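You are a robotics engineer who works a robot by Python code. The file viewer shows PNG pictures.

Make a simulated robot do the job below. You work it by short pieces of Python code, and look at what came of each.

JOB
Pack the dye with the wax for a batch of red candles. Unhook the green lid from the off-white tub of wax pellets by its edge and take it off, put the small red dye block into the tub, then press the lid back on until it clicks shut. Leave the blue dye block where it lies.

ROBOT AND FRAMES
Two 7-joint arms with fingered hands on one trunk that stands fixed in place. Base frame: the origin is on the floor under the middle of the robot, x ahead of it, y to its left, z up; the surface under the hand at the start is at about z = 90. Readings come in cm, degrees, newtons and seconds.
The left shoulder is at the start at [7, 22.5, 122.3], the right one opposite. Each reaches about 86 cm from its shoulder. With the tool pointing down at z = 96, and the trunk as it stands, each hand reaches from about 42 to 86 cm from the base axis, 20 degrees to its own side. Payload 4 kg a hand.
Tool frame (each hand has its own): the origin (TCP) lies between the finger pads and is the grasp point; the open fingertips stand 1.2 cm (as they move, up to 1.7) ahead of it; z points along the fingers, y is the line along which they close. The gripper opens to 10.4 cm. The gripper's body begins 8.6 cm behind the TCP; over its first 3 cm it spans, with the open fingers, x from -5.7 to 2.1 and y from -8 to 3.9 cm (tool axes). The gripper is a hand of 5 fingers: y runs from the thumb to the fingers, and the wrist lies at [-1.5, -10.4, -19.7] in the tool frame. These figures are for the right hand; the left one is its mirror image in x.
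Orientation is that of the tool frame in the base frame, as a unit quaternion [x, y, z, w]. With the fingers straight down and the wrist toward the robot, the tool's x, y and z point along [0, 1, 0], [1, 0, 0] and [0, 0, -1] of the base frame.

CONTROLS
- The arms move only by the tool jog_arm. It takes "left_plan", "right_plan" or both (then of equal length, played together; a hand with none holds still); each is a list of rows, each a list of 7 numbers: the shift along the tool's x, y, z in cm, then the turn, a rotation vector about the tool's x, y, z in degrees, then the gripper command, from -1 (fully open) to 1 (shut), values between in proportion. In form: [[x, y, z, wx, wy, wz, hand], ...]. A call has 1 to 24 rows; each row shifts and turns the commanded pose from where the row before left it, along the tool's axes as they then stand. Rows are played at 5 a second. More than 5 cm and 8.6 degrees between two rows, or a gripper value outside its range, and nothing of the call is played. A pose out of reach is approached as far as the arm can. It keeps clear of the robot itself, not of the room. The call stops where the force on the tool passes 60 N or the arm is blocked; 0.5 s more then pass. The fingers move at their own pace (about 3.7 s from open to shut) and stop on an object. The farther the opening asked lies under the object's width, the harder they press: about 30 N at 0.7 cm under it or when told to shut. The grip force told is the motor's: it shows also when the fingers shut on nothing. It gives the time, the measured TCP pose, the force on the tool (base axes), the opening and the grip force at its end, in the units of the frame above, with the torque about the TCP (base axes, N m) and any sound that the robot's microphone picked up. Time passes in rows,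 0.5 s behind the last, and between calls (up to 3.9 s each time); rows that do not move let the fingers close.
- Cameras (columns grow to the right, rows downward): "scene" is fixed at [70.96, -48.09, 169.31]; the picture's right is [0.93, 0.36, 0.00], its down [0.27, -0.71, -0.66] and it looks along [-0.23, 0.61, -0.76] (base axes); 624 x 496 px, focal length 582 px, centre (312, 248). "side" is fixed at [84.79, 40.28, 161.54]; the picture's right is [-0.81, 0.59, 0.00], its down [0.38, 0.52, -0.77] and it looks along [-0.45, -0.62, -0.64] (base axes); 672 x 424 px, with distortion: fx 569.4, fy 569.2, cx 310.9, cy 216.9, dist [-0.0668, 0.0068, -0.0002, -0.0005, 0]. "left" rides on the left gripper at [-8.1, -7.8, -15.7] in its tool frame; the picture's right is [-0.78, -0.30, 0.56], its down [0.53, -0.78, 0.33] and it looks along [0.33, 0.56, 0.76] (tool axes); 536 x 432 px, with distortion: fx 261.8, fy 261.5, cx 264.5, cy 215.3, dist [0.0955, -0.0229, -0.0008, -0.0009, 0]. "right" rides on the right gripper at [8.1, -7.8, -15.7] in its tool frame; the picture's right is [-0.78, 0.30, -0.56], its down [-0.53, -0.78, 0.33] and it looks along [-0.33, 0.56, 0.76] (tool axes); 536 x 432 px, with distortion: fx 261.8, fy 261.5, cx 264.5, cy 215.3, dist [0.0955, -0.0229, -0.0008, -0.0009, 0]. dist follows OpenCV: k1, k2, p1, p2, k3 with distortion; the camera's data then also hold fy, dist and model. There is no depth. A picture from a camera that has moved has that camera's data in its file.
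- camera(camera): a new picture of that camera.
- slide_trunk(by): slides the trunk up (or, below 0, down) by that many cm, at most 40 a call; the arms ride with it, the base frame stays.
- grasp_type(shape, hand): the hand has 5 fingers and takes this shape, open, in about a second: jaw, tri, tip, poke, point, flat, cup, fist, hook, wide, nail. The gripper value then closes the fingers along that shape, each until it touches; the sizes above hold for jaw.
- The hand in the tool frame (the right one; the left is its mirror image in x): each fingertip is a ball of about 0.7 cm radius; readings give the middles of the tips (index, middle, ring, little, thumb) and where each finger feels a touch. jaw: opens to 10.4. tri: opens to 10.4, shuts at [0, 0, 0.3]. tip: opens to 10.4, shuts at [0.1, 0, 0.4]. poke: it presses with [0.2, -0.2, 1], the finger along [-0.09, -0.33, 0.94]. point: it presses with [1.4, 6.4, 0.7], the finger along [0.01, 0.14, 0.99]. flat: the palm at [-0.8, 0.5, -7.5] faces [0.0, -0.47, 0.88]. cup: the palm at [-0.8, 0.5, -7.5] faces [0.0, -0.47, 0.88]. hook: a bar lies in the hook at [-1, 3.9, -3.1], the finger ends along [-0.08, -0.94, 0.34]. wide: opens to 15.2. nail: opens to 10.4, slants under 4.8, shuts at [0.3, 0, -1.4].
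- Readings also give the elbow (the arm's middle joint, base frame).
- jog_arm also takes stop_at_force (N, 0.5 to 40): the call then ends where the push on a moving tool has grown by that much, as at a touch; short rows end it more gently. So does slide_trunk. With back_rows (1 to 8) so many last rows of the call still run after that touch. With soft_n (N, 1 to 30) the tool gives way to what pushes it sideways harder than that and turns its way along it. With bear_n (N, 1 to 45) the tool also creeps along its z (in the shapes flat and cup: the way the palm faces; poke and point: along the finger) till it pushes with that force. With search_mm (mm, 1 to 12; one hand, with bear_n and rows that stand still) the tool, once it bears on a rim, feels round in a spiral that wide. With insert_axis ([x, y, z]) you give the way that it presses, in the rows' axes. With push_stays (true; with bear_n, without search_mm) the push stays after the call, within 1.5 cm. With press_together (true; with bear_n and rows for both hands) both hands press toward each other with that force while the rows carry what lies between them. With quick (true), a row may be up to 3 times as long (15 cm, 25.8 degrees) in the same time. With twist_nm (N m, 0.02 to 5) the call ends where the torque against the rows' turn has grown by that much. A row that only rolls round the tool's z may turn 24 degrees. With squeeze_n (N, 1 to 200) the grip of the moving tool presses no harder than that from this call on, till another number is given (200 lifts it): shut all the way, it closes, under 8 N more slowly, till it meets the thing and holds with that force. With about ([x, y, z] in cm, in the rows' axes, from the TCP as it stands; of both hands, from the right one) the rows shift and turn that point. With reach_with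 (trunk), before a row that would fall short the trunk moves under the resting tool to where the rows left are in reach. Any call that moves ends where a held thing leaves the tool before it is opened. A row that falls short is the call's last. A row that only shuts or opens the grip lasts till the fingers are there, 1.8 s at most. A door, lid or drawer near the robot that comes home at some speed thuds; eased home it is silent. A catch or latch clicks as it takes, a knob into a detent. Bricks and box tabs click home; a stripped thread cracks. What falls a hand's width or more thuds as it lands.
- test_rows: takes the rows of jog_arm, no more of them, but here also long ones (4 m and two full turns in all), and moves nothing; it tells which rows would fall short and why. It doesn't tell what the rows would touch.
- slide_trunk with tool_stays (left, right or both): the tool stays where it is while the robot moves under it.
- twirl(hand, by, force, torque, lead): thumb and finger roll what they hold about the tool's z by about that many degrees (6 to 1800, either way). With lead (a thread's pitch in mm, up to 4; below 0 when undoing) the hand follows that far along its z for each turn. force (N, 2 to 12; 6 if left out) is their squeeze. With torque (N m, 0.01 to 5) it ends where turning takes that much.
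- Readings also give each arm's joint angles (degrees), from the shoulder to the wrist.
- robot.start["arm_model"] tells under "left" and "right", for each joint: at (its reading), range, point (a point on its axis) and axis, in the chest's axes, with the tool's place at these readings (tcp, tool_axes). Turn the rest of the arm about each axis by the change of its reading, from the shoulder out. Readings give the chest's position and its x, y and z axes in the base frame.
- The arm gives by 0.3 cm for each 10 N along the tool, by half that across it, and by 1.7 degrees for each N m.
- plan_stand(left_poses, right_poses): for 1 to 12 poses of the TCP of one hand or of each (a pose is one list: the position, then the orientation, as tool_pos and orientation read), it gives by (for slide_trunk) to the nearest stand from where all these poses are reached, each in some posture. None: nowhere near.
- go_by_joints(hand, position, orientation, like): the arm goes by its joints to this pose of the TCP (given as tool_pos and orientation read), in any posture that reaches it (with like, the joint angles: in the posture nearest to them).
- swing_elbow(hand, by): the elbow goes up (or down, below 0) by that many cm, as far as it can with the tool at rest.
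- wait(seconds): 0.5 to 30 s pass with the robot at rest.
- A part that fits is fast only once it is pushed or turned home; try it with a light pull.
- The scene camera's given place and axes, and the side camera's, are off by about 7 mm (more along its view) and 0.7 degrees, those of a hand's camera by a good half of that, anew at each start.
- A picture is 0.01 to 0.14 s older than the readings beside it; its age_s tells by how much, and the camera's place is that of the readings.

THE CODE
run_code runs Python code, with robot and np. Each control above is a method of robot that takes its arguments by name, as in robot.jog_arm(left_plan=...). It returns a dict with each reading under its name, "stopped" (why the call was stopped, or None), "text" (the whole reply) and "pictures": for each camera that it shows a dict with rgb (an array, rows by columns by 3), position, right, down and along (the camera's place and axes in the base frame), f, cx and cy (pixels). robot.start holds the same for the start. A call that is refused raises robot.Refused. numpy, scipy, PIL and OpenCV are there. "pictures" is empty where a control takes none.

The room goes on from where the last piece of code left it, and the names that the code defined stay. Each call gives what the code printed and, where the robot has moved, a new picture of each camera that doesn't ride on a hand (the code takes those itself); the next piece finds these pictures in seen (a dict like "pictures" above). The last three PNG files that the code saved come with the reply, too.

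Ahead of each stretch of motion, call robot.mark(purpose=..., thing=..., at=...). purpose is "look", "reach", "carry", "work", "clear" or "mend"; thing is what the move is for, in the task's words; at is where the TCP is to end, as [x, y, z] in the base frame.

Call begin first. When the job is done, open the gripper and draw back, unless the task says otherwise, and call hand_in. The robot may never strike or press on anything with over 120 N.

Request:
begin()

```text
The code runs in /workdir/runs/start0.
time_s: 0.0
left_tool_pos: [60.41, 17.79, 129.66]
left_orientation: [0.707, 0.707, 0.0, 0.0]
left_force: [-0.7, 0.2, 0.0]
left_torque: [-0.01, -0.02, 0.0]
left_width: 10.36
left_gripper_force: 0.1
left_shape: jaw
left_fingertips: [[-0.63, 5.77, 0.32], [1.13, 5.95, 0.46], [2.8, 6.04, -0.01], [4.24, 5.65, -1.92], [-0.05, -5.89, 0.23]]
left_joint angles: [93.6, 24.5, -41.2, 82.1, 52.1, -113.9, 36.1]
left_elbow: [37.65, 34.83, 125.72]
right_tool_pos: [47.7, -25.57, 121.14]
right_orientation: [0.708, 0.707, 0.0, 0.0]
right_force: [-0.3, 0.9, 0.1]
right_torque: [0.01, -0.02, 0.02]
right_width: 10.38
right_gripper_force: 0.2
right_shape: jaw
right_fingertips: [[0.63, 5.84, 0.24], [-1.08, 5.89, 0.41], [-2.77, 5.92, -0.04], [-4.38, 5.68, -1.9], [-0.04, -5.88, 0.19]]
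right_joint angles: [76.4, 50.2, -32.9, 119.3, 68.8, -115.2, 48.7]
right_elbow: [28.66, -47.26, 118.61]
trunk travel left (down, up): [-71.8, 22.2]
chest position: [0.11, 0.02, 122.25]
chest axes: [[1.0, -0.0002, -0.0002], [0.0002, 1.0, 0.0001], [0.0002, -0.0001, 1.0]]
at 0 s; pictures: scene, side
```

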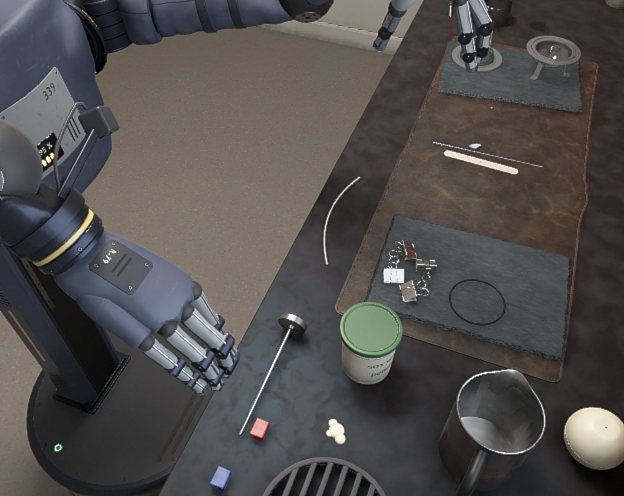

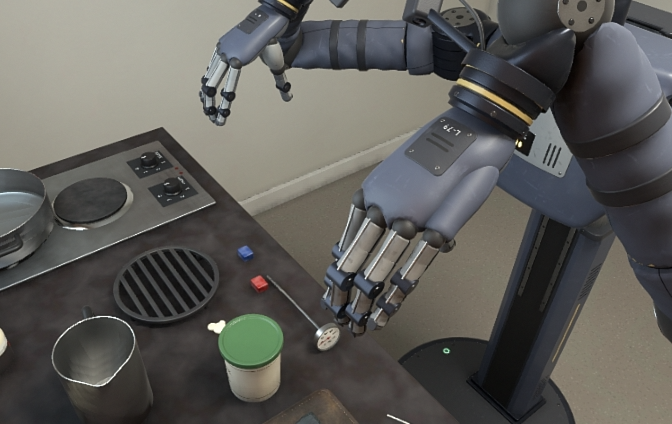

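```python
from PIL import Image
import cv2
print(robot.start.keys())
pics={}
for c in ["scene","side","left","right"]:
    r=robot.camera(camera=c)
    p=r["pictures"][c]; pics[c]=p
    print(c,{k:v for k,v in p.items() if k!='rgb'})
    Image.fromarray(p['rgb']).save(f"{c}0.png")
def crop(p,box,s,name):
    im=Image.fromarray(p['rgb']).crop(box); im=im.resize((im.width*s,im.height*s),Image.BICUBIC); im.save(name)
crop(pics['scene'],(320,285,430,395),8,'a.png')
crop(pics['side'],(195,300,305,410),8,'b.png')
Image.fromarray(np.hstack([pics['left']['rgb'],pics['right']['rgb']])).save('c.png')
print(robot.start['arm_model'])
```

```text
dict_keys(['stopped', 'text', 'time_s', 'left_tool_pos', 'left_orientation', 'left_force', 'left_torque', 'left_width', 'left_gripper_force', 'left_shape', 'left_fingertips', 'left_joint angles', 'left_elbow', 'right_tool_pos', 'right_orientation', 'right_force', 'right_torque', 'right_width', 'right_gripper_force', 'right_shape', 'right_fingertips', 'right_joint angles', 'right_elbow', 'trunk travel left (down, up)', 'chest position', 'chest axes', 'pictures', 'arm_model'])
scene {'position': array([ 70.96, -48.09, 169.31]), 'right': array([0.9339, 0.3574, 0.    ]), 'down': array([ 0.2699, -0.7053, -0.6555]), 'along': array([-0.2343,  0.6122, -0.7552]), 'f': 581.9, 'cx': 312.0, 'cy': 248.0, 'age_s': 0.035}
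side {'position': array([ 84.79,  40.28, 161.54]), 'right': array([-0.8086,  0.5883,  0.    ]), 'down': array([ 0.3759,  0.5167, -0.7692]), 'along': array([-0.4525, -0.622 , -0.639 ]), 'f': 569.4, 'cx': 310.9, 'cy': 216.9, 'fy': 569.2, 'dist': array([-0.0668,  0.0068, -0.0002, -0.0005,  0.    ]), 'model': 'radial', 'age_s': 0.036}
left {'position': array([ 52.48,   9.64, 145.6 ]), 'right': array([-0.2959, -0.7763, -0.5566]), 'down': array([-0.7776,  0.5342, -0.3316]), 'along': array([ 0.5548,  0.3347, -0.7617]), 'f': 261.8, 'cx': 264.5, 'cy': 215.3, 'fy': 261.5, 'dist': array([ 0.0955, -0.0229, -0.0008, -0.0009,  0.    ]), 'model': 'radial', 'age_s': 0.044}
right {'position': array([ 39.91, -17.53, 137.07]), 'right': array([ 0.2949, -0.7757,  0.558 ]), 'down': array([-0.7773, -0.5343, -0.3321]), 'along': array([ 0.5558, -0.3358, -0.7605]), 'f': 261.8, 'cx': 264.5, 'cy': 215.3, 'fy': 261.5, 'dist': array([ 0.0955, -0.0229, -0.0008, -0.0009,  0.    ]), 'model': 'radial', 'age_s': 0.023}
{'left': {'at': [93.6, 24.47, -41.21, 82.14, 52.14, -113.91, 36.06], 'range': [[-66.0, 170.0], [-23.0, 147.0], [-147.0, 147.0], [2.0, 144.0], [-164.0, 164.0], [-115.0, 115.0], [-172.0, 172.0]], 'point': [[6.98, 15.51, 0.01], [6.98, 22.51, 0.01], [15.97, 26.61, 0.57], [37.4, 34.97, 3.44], [42.58, 30.63, 10.96], [49.9, 19.3, 27.17], [53.2, 19.3, 22.77]], 'axis': [[0.0, -1.0, 0.0001], [-0.063, 0.0, 0.998], [-0.9084, -0.4141, -0.0573], [0.3524, -0.6848, -0.6379], [-0.347, 0.5374, -0.7686], [-0.4698, -0.8089, -0.3535], [-0.6015, 0.0002, 0.7989]], 'slides': [False, False, False, False, False, False, False], 'tcp': [60.33, 17.79, 7.44], 'tool_axes': [[-0.0005, 1.0, -0.0006], [1.0, 0.0005, -0.0005], [-0.0005, -0.0006, -1.0]]}, 'right': {'at': [76.42, 50.24, -32.92, 119.35, 68.78, -115.17, 48.66], 'range':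 [[-66.0, 170.0], [-23.0, 147.0], [-147.0, 147.0], [2.0, 144.0], [-164.0, 164.0], [-115.0, 115.0], [-172.0, 172.0]], 'point': [[6.98, -15.49, 0.01], [6.98, -22.49, 0.01], [13.13, -30.1, -1.48], [28.7, -47.17, -3.51], [32.56, -41.43, 3.87], [37.22, -27.1, 18.62], [40.54, -27.1, 14.22]], 'axis': [[0.0, -1.0, 0.0001], [-0.2347, 0.0, -0.9721], [0.6217, -0.7688, -0.15], [-0.4998, -0.5368, 0.6798], [0.2211, 0.6797, 0.6993], [0.5997, -0.6602, 0.4521], [0.602, 0.0001, -0.7985]], 'slides': [False, False, False, False, False, False, False], 'tcp': [47.67, -25.6, -1.11], 'tool_axes': [[-0.0003, 1.0, -0.0002], [1.0, 0.0003, 0.0003], [0.0003, -0.0002, -1.0]]}}
at 0 s; pictures: a.png, b.png, c.png
```

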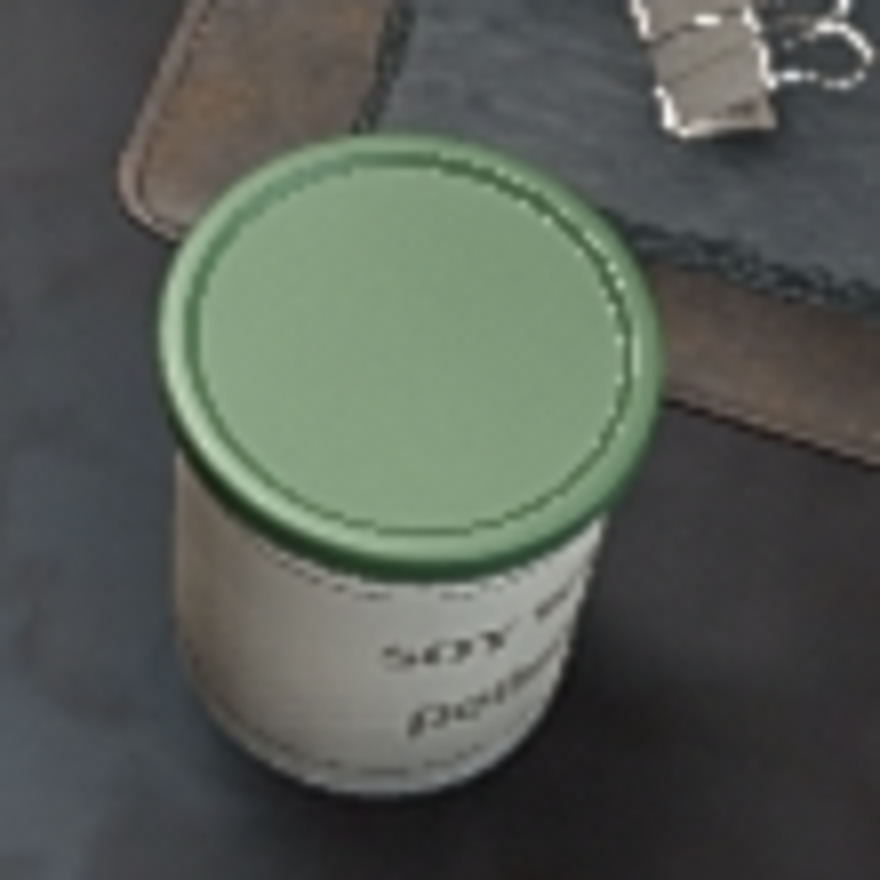

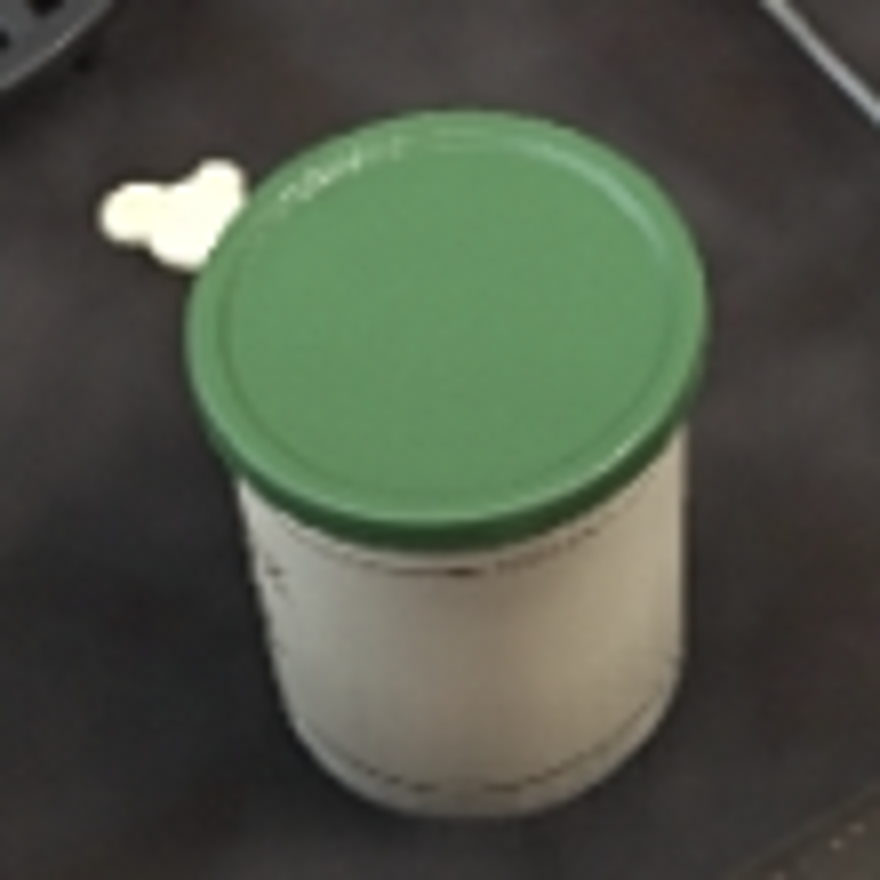

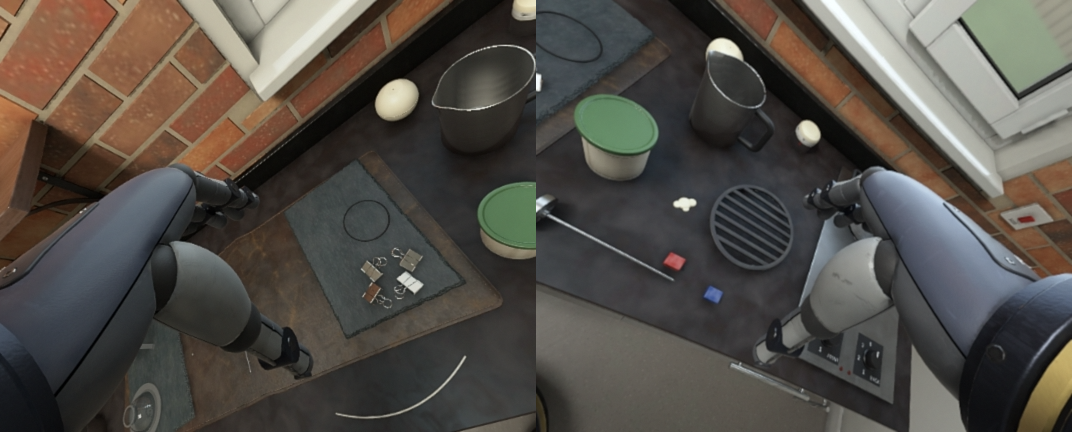

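```python
from scipy.spatial.transform import Rotation as Rot
from scipy.optimize import least_squares
def KD(p):
    K=np.array([[p['f'],0,p['cx']],[0,p.get('fy',p['f']),p['cy']],[0,0,1.]])
    return K,np.array(p.get('dist',np.zeros(5)),float)
def RC(p): return np.array([p['right'],p['down'],p['along']])
def ray(p,uv):
    K,D=KD(p)
    n=cv2.undistortPoints(np.array(uv,float).reshape(-1,1,2),K,D).reshape(-1,2)
    d=np.c_[n,np.ones(len(n))]@RC(p)
    return (d/np.linalg.norm(d,axis=1)[:,None]).squeeze()
def proj(p,X):
    K,D=KD(p); X=np.array(X,float).reshape(-1,3)
    Y=(X-p['position'])@RC(p).T
    return cv2.projectPoints(Y,np.zeros(3),np.zeros(3),K,D)[0].reshape(-1,2).squeeze()
def onz(p,uv,z):
    d=np.atleast_2d(ray(p,uv)); t=(z-p['position'][2])/d[:,2]
    return (p['position']+t[:,None]*d).squeeze()
def tri(obs):
    A=np.zeros((3,3));b=np.zeros(3)
    for p,uv in obs:
        d=ray(p,uv);M=np.eye(3)-np.outer(d,d);A+=M;b+=M@p['position']
    X=np.linalg.solve(A,b)
    return X,[np.round(proj(p,X)-uv,1) for p,uv in obs]
np.set_printoptions(precision=2,suppress=True)
S,D_,L,R=pics['scene'],pics['side'],pics['left'],pics['right']
print('lid',tri([(S,(320+411/8-.5,285+343/8-.5)),(D_,(195+447/8-.5,300+315/8-.5)),(R,(80,123))]))
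print('red',tri([(S,(260,428.5)),(D_,(259,283)),(R,(138,261))]))
print('blue',tri([(S,(220,477)),(D_,(246,252)),(R,(177,294))]))
print('wax',tri([(S,(336,431)),(R,(149,204))]))
crop(S,(200,400,290,496),9,'a.png')
crop(D_,(225,235,305,305),10,'b.png')
crop(R,(20,80,200,320),4,'c.png')
```

```text
lid (array([ 62.66,  -3.64, 100.02]), [array([-0.7,  5.1]), array([ 1.7, -1.3]), array([-3.8, -5.1])])
red (array([ 52.1 , -19.38,  91.34]), [array([-0.9,  4.9]), array([ 1. , -2.2]), array([-3.8, -3.2])])
blue (array([ 49.99, -27.27,  91.5 ]), [array([-0.4,  4.5]), array([ 0.5, -2.4]), array([-3.8, -2.3])])
wax (array([ 61.63, -15.93,  91.5 ]), [array([-3.9,  3.2]), array([-1.6, -3.8])])
at 0 s; pictures: a.png, b.png, c.png
```

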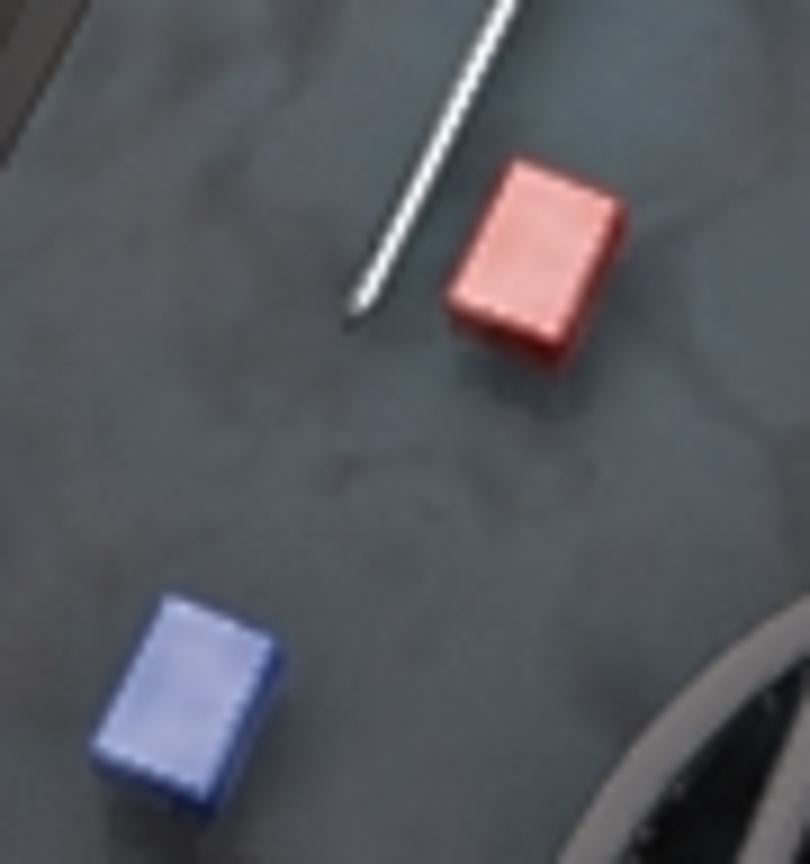

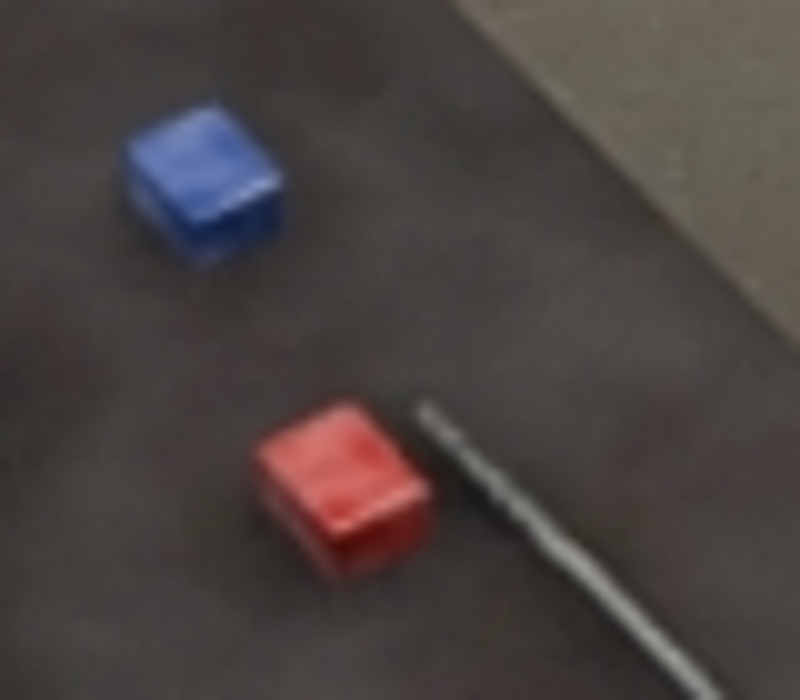

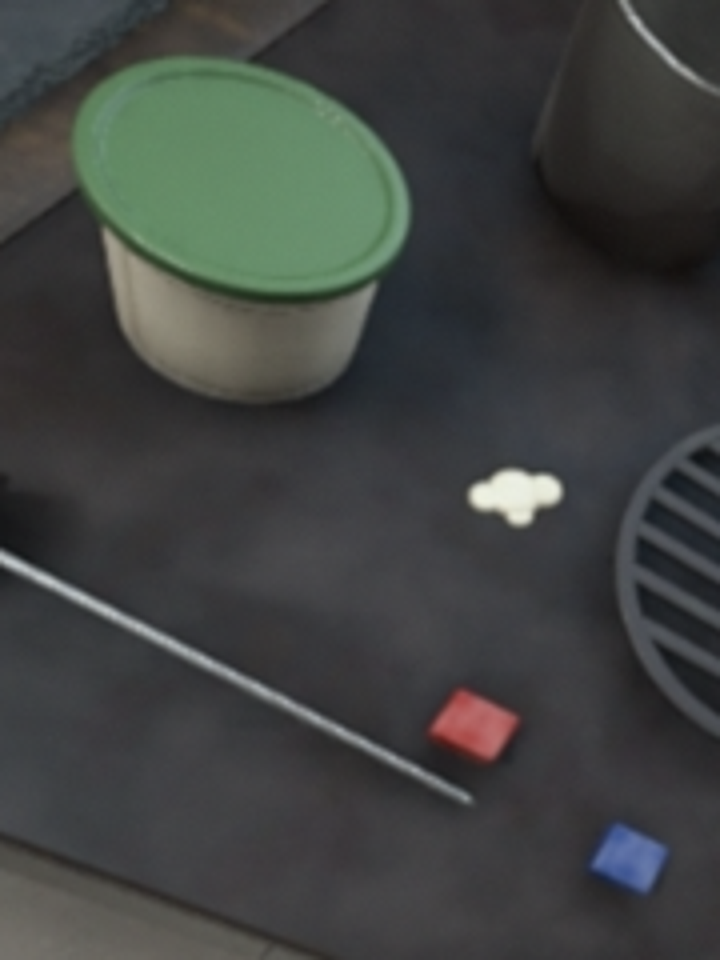

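```python
from PIL import ImageDraw
def pose(r,h): return np.array(r[h+'_tool_pos'],float),Rot.from_quat(r[h+'_orientation']).as_matrix()
def tips(r,h):
    P,M=pose(r,h); return P+np.array(r[h+'_fingertips'])@M.T
def view(p,box,s,name=None,pts=None,lines=None,gamma=1.0,grid=10):
    a=(255*(p['rgb']/255.)**gamma).astype(np.uint8)
    im=Image.fromarray(a).crop(box); im=im.resize((im.width*s,im.height*s),Image.BICUBIC)
    d=ImageDraw.Draw(im)
    f=lambda u,v:((u-box[0]+.5)*s,(v-box[1]+.5)*s)
    if grid:
        for u in range((box[0]//grid+1)*grid,box[2],grid):
            x,_=f(u,0); d.line([x,0,x,6],fill='yellow'); d.text((x+2,6),str(u),fill='yellow')
        for v in range((box[1]//grid+1)*grid,box[3],grid):
            _,y=f(0,v); d.line([0,y,6,y],fill='yellow'); d.text((8,y-4),str(v),fill='yellow')
    if pts is not None:
        for u,v in np.atleast_2d(proj(p,pts)):
            x,y=f(u,v); d.ellipse([x-2,y-2,x+2,y+2],fill='red')
    if lines is not None:
        for l in lines:
            d.line([f(u,v) for u,v in proj(p,l)],fill='magenta')
    if name: im.save(name)
    return im
def circ(c,r,n=(0,0,1),N=61):
    n=np.array(n,float);n/=np.linalg.norm(n);a=np.cross(n,[0,1,0.01]);a/=np.linalg.norm(a);b=np.cross(n,a)
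    t=np.linspace(0,2*np.pi,N);return np.array(c)+r*(np.outer(np.cos(t),a)+np.outer(np.sin(t),b))
def balls(p,T,r=0.7): return [circ(t,r,t-p['position']) for t in T]
def join(ims,name):
    W=sum(i.width for i in ims);H=max(i.height for i in ims);o=Image.new('RGB',(W,H));x=0
    for i in ims:o.paste(i,(x,0));x+=i.width
    o.save(name)
st=robot.start
T=np.vstack([tips(st,'left'),tips(st,'right')])
join([view(S,(160,330,250,410),8,lines=balls(S,T),gamma=.7),view(S,(365,0,505,80),7,lines=balls(S,T),gamma=.7)],'a.png')
join([view(D_,(190,60,305,140),7,lines=balls(D_,T),gamma=.7),view(D_,(310,260,400,345),8,lines=balls(D_,T),gamma=.7)],'b.png')
join([view(L,(190,160,330,390),4,lines=balls(L,T[:5]),gamma=.6),view(R,(200,160,340,390),4,lines=balls(R,T[5:]),gamma=.6)],'c.png')
```

```text
at 0 s; pictures: a.png, b.png, c.png
```

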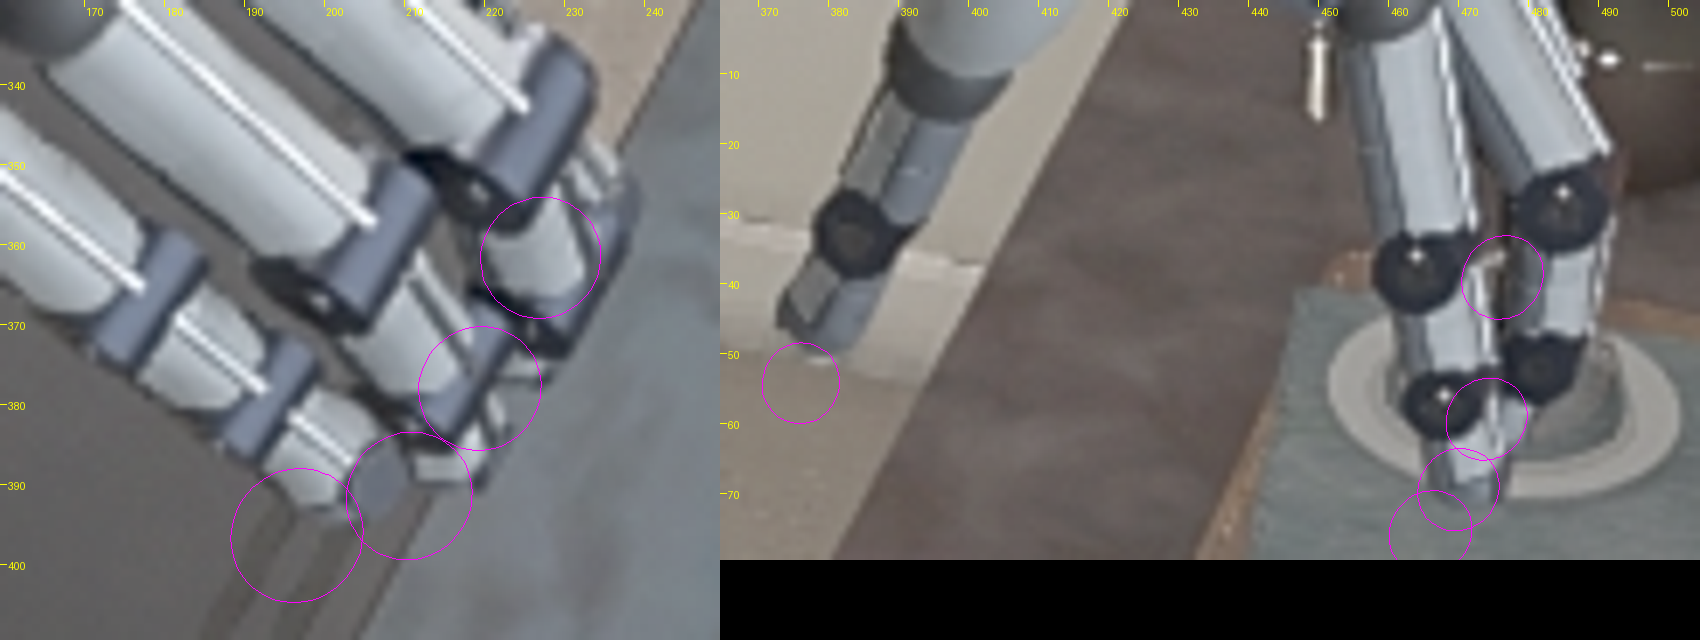

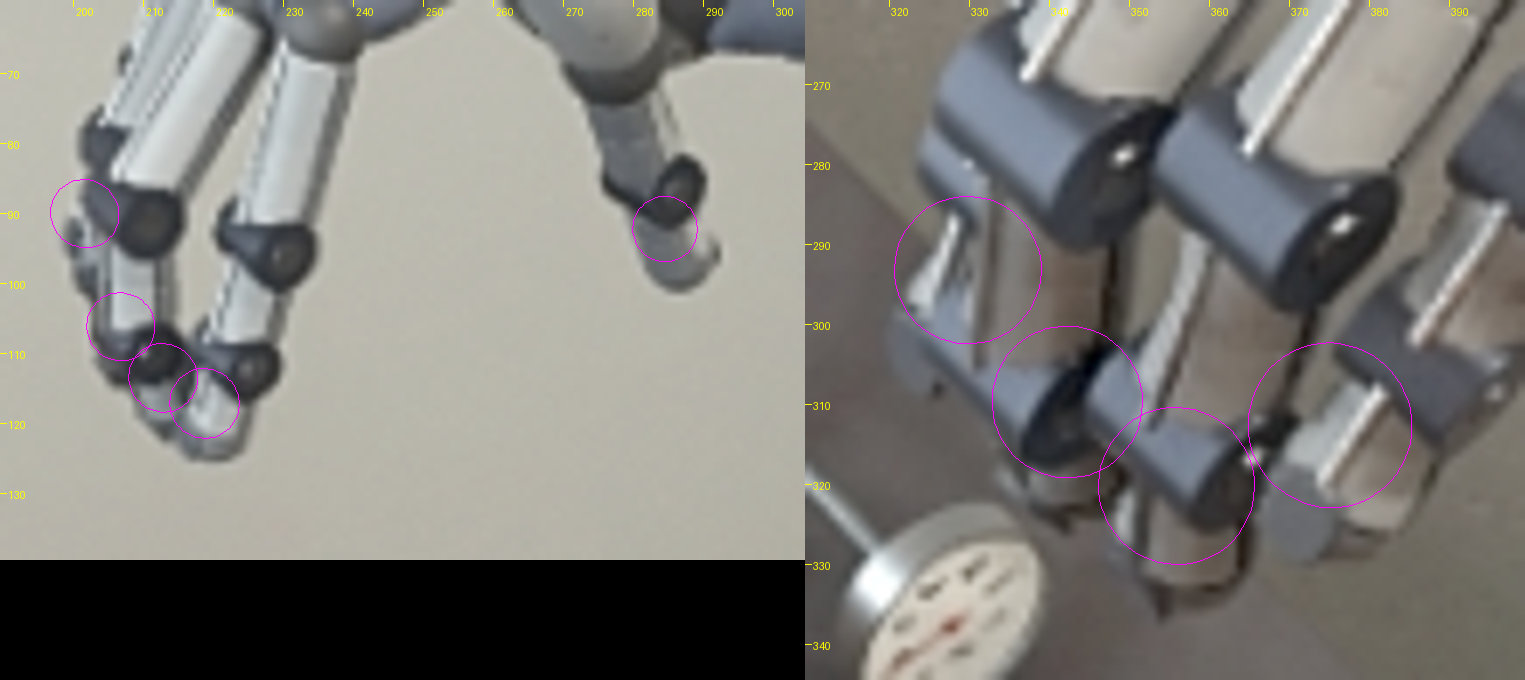

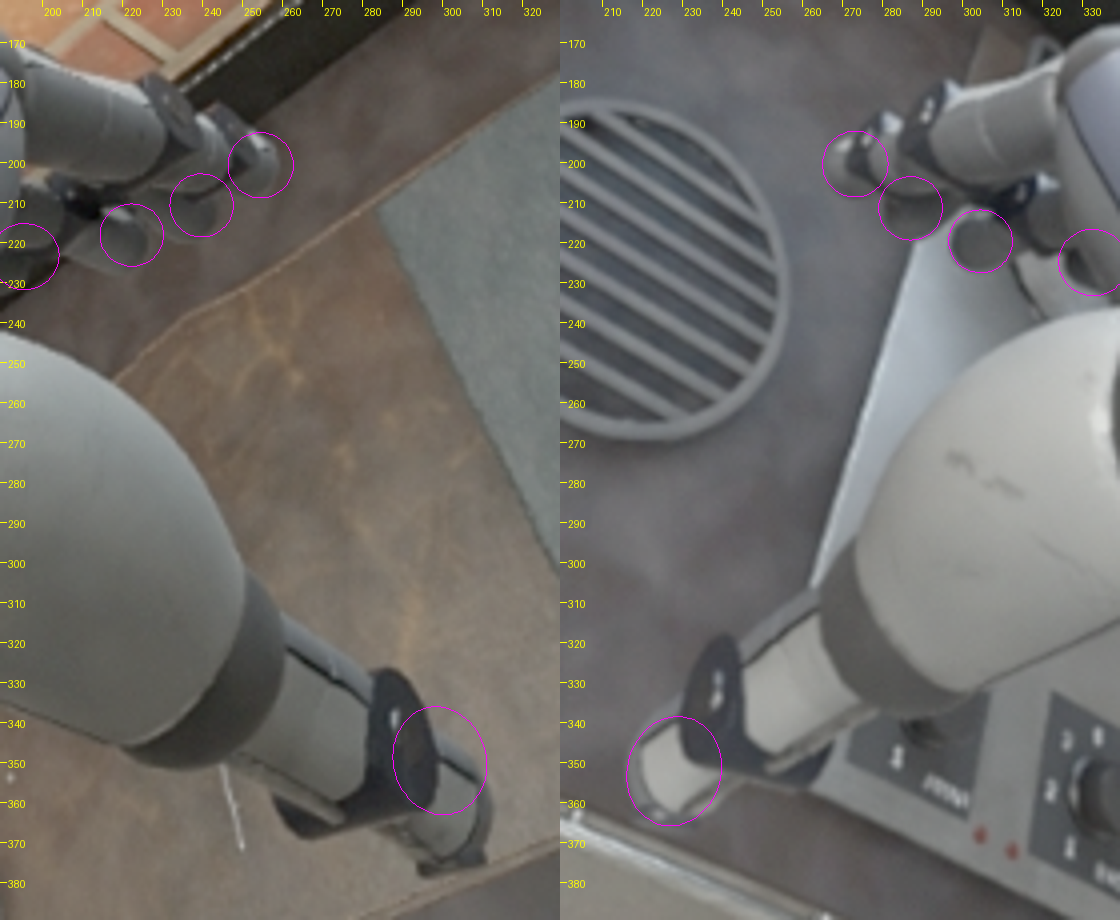

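```python
view(S,(270,165,624,496),4,'a.png',gamma=.7,grid=20)
view(L,(270,20,536,432),4,'b.png',gamma=.6,grid=20)
join([view(R,(0,0,300,230),4,gamma=.6,grid=20),view(D_,(0,280,200,424),4,gamma=.6,grid=20)],'c.png')
```

```text
at 0 s; pictures: a.png, b.png, c.png
```

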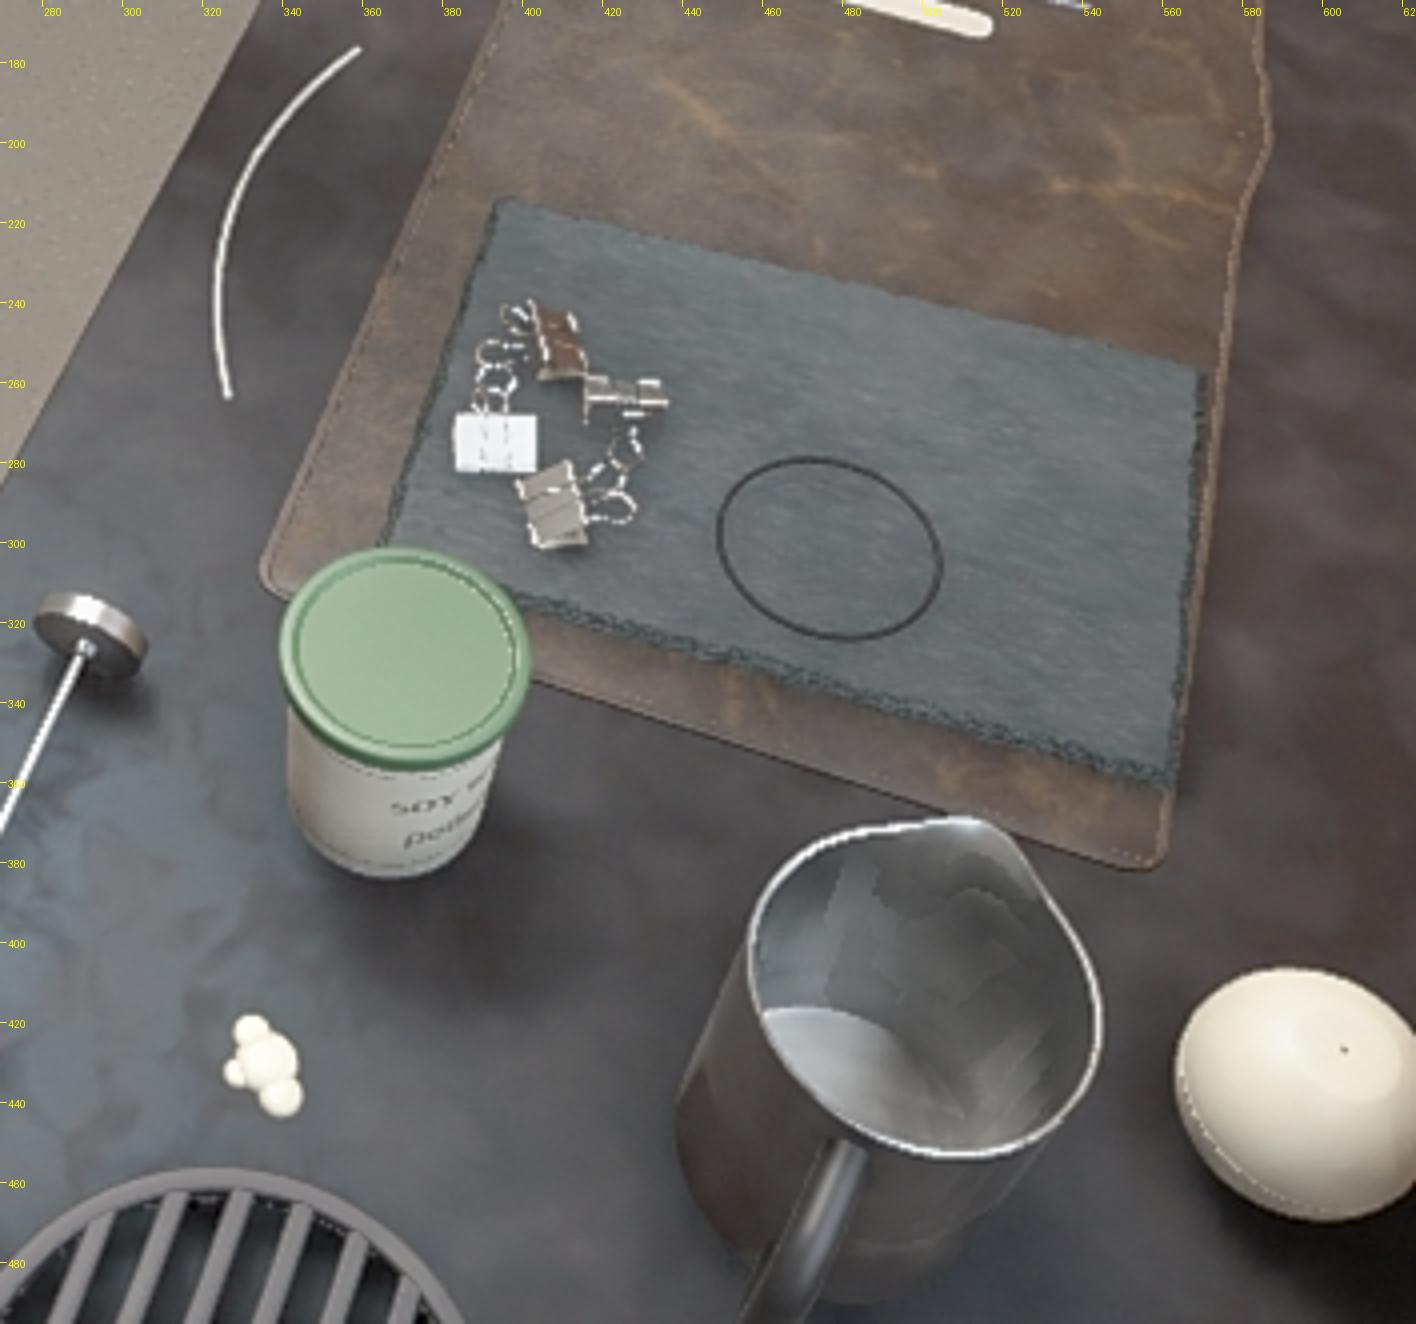

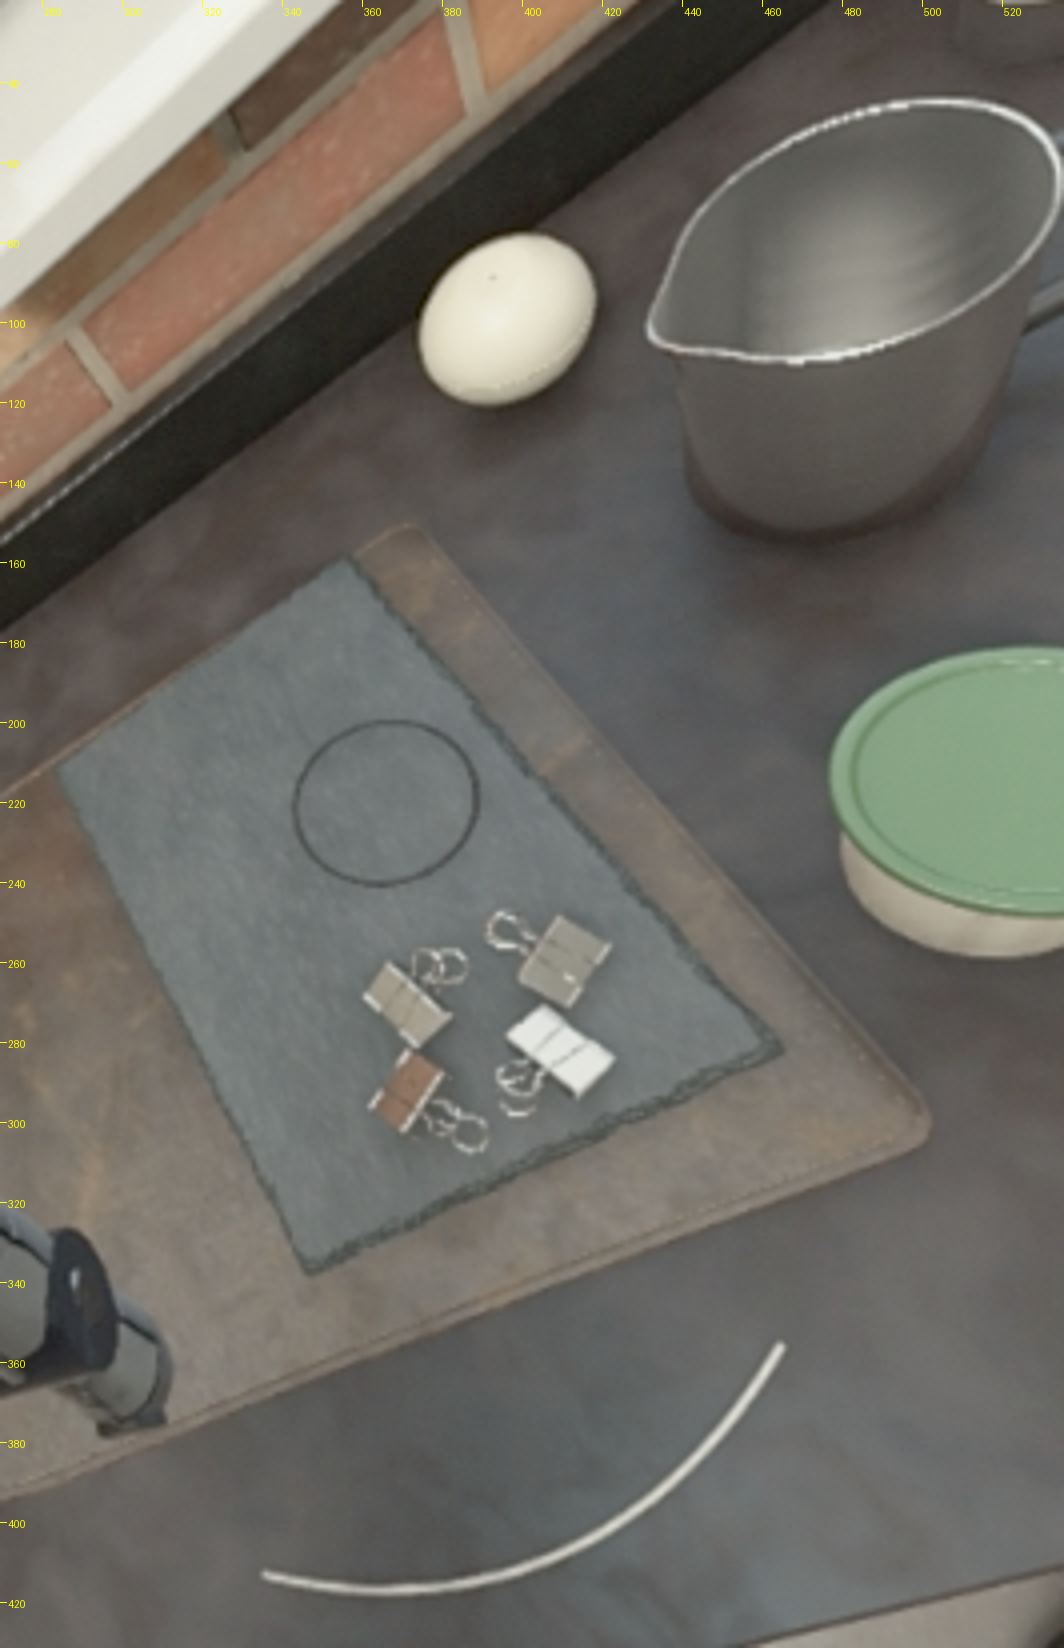

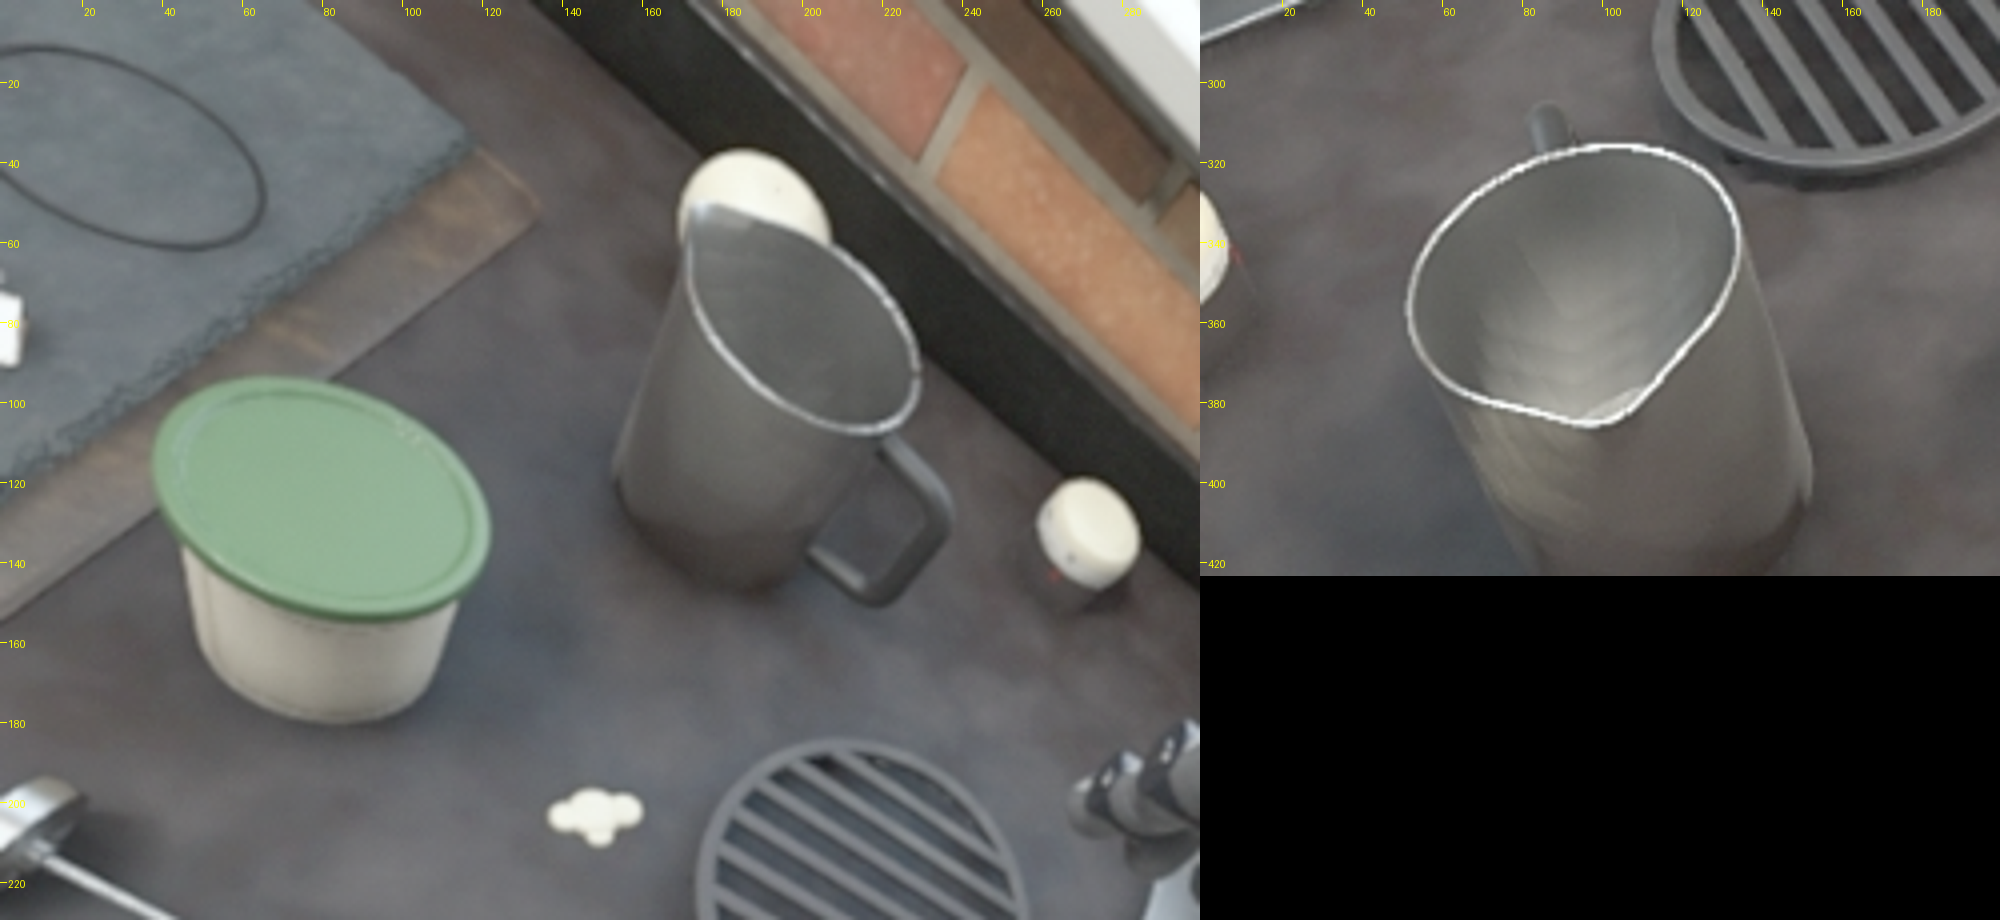

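```python
def px(box,s): return lambda x,y:(box[0]+x/s-.5,box[1]+y/s-.5)
s4=px((270,165),4); l4=px((270,20),4); r4=px((0,0),4); d4=lambda x,y:px((0,280),4)(x-1200,y)
s9=px((200,400),9); d10=px((225,235),10); rr=px((20,80),4); d8=px((195,300),8)
feat={
'wick1':dict(scene=s4(359,48),left=l4(263,1575)),
'wick2':dict(scene=s4(228,398),left=l4(782,1344)),
'egg':dict(scene=s4(1344,1050),left=l4(493,277),right=r4(777,189)),
'clipw':dict(scene=s4(495,442),left=l4(560,1050)),
'spout':dict(scene=s4(975,819),left=l4(649,335),right=r4(697,207),side=d4(1595,425)),
'wax1':dict(scene=s4(252,1031),right=r4(563,816)),
'wax2':dict(scene=s4(281,1096),right=r4(626,809),side=d8(131,213)),
'wax3':dict(scene=s4(237,1073),right=r4(600,834),side=d8(219,181)),
'ttip':dict(scene=s9(357,312),side=d10(422,405),right=rr(473,801)),
'red':dict(scene=s9(536,251),side=d10(341,467),right=rr(474,724)),
'blue':dict(scene=s9(184,697),side=d10(203,164),right=rr(630,857)),
'slate1':dict(scene=s4(1203,369),left=l4(55,768)),
'slate2':dict(scene=s4(1172,778),left=l4(346,559),right=r4(470,133)),
}
TL,TR=tips(st,'left'),tips(st,'right')
known=[('scene',TL[4],(378.8,45.5),1.2),('scene',TL[0],(470.5,66.5),1.5),('scene',TR[3],(202.5,387),2),
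('side',TR[4],(286.2,96.3),1),('side',TR[0],(220,120.5),1),('side',TL[3],(376,319.5),2),
('right',TR[0],(273.5,201),1.5),('right',TR[2],(304.5,220.3),1.5),('right',TR[4],(228.5,351.5),2),
('left',TL[0],(252,202),1.5),('left',TL[2],(219.5,220.5),1.5)]
def greenmask(p):
    a=p['rgb'].astype(float); g=(a[...,1]-(a[...,0]+a[...,2])/2)
    return g
def green_contour(p,box,th=None):
    g=greenmask(p)[box[1]:box[3],box[0]:box[2]]
    G=cv2.resize(g,None,fx=4,fy=4,interpolation=cv2.INTER_CUBIC)
    if th is None: th=np.median(G[G>15])*0.45
    cs,_=cv2.findContours((G>th).astype(np.uint8),cv2.RETR_EXTERNAL,cv2.CHAIN_APPROX_NONE)
    c=max(cs,key=len).reshape(-1,2)
    ok=(c[:,0]>2)&(c[:,1]>2)&(c[:,0]<G.shape[1]-3)&(c[:,1]<G.shape[0]-3)
    return (c[ok][::20]+.5)/4-.5+box[:2]
cont={'scene':green_contour(S,np.array((320,285,430,395))),'side':green_contour(D_,np.array((195,300,305,410))),'left':green_contour(L,np.array((460,170,536,270))),'right':green_contour(R,np.array((20,80,140,170)))}
def sil_res(p,X,c):
    uv=proj(p,X).astype(np.float64)
    from scipy.spatial import ConvexHull
    eq=ConvexHull(uv).equations
    return (c@eq[:,:2].T+eq[:,2]).max(1)
def lidpts(c,r,h,n=(0,0,1)):
    n=np.array(n,float);n/=np.linalg.norm(n);c=np.array(c)
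    return np.vstack([circ(c,r-.2,n),circ(c-.06*n,r-.06,n),circ(c-.2*n,r,n),circ(c-h*n,r,n)])
names=['scene','side','left','right']
def adj(p,d):
    q=dict(p); M=RC(p); M2=Rot.from_rotvec(np.radians(d[3:6])).as_matrix()@M
    q['position']=p['position']+d[:3]@M; q['right'],q['down'],q['along']=M2; return q
X0=np.array([tri([(pics[c],uv) for c,uv in f.items()])[0] for f in feat.values()])
fk=list(feat)
def res(x):
    cams={n:adj(pics[n],x[6*i:6*i+6]) for i,n in enumerate(names)}
    r=[]
    for i,n in enumerate(names):
        k=1 if i<2 else .55
        r+=list(x[6*i:6*i+3]/(k*np.array([.4,.4,.6])))+list(x[6*i+3:6*i+6]/(k*.45))
    lid=x[24:29]; X=x[29:].reshape(-1,3)
    for j,f in enumerate(feat.values()):
        for c,uv in f.items(): r+=list((proj(cams[c],X[j])-uv)/(1.2 if fk[j] in('spout','slate1','slate2') else .5))
    for c,P,uv,s in known: r+=list((proj(cams[c],P)-uv)/s)
    for c in names: r+=list(sil_res(cams[c],lidpts(lid[:3],lid[3],lid[4]),cont[c])/1.0)
    z=dict(zip(fk,X[:,2]))
    r+=[(z['red']-z['blue'])/.05,(z['wick1']-z['wick2'])/.05,(z['wick1']-z['ttip'])/.1,(z['wax1']-z['ttip'])/.15,(z['slate1']-z['slate2'])/.15]
    return np.array(r)
x0=np.r_[np.zeros(24),62.66,-3.64,100,4.4,.8,X0.ravel()]
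sol=least_squares(res,x0,x_scale=1,diff_step=None)
x=sol.x; cov=np.linalg.inv(sol.jac.T@sol.jac); sd=np.sqrt(np.diag(cov))
print(sol.cost,len(sol.fun)); print(x[:24].reshape(4,6)); print('lid',x[24:29],sd[24:29])
for k,v in zip(fk,x[29:].reshape(-1,3)): print(k,v)
CAL={n:x[6*i:6*i+6].copy() for i,n in enumerate(names)}
C={n:adj(pics[n],CAL[n]) for n in names}
lid=x[24:29].copy()
ls=[circ(lid[:3],lid[3]-.2),circ(lid[:3]-[0,0,lid[4]],lid[3]),circ([lid[0],lid[1],90],3.7)]
join([view(C['scene'],(330,290,420,395),7,lines=ls),view(C['side'],(205,305,295,410),7,lines=ls)],'a.png')
join([view(C['right'],(30,85,130,190),7,lines=ls),view(C['left'],(460,170,536,275),7,lines=ls)],'b.png')
```

```text
29.264514135758255 261
[[-0.21  0.03 -0.12  0.79  0.11  0.19]
 [-0.04 -0.24  0.13 -0.2   0.04  0.32]
 [ 0.15 -0.13  0.55 -0.03 -0.16 -0.36]
 [ 0.01 -0.01 -0.45 -0.21 -0.03  0.08]]
lid [ 62.6   -4.2  100.2    4.42   0.57] [0.09 0.08 0.15 0.03 0.11]
wick1 [48.78 34.66 90.33]
wick2 [50.45 11.51 90.33]
egg [95.01 -5.95 97.35]
clipw [62.08 11.93 92.16]
spout [ 82.07  -5.96 103.51]
wax1 [ 61.12 -15.07  90.22]
wax2 [ 62.92 -16.96  90.25]
wax3 [ 61.16 -16.71  90.24]
ttip [ 49.57 -21.51  90.31]
red [ 51.99 -19.97  91.38]
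blue [ 50.   -27.98  91.37]
slate1 [89.65 27.89 90.96]
slate2 [90.41  6.64 90.95]
at 0 s; pictures: a.png, b.png
```

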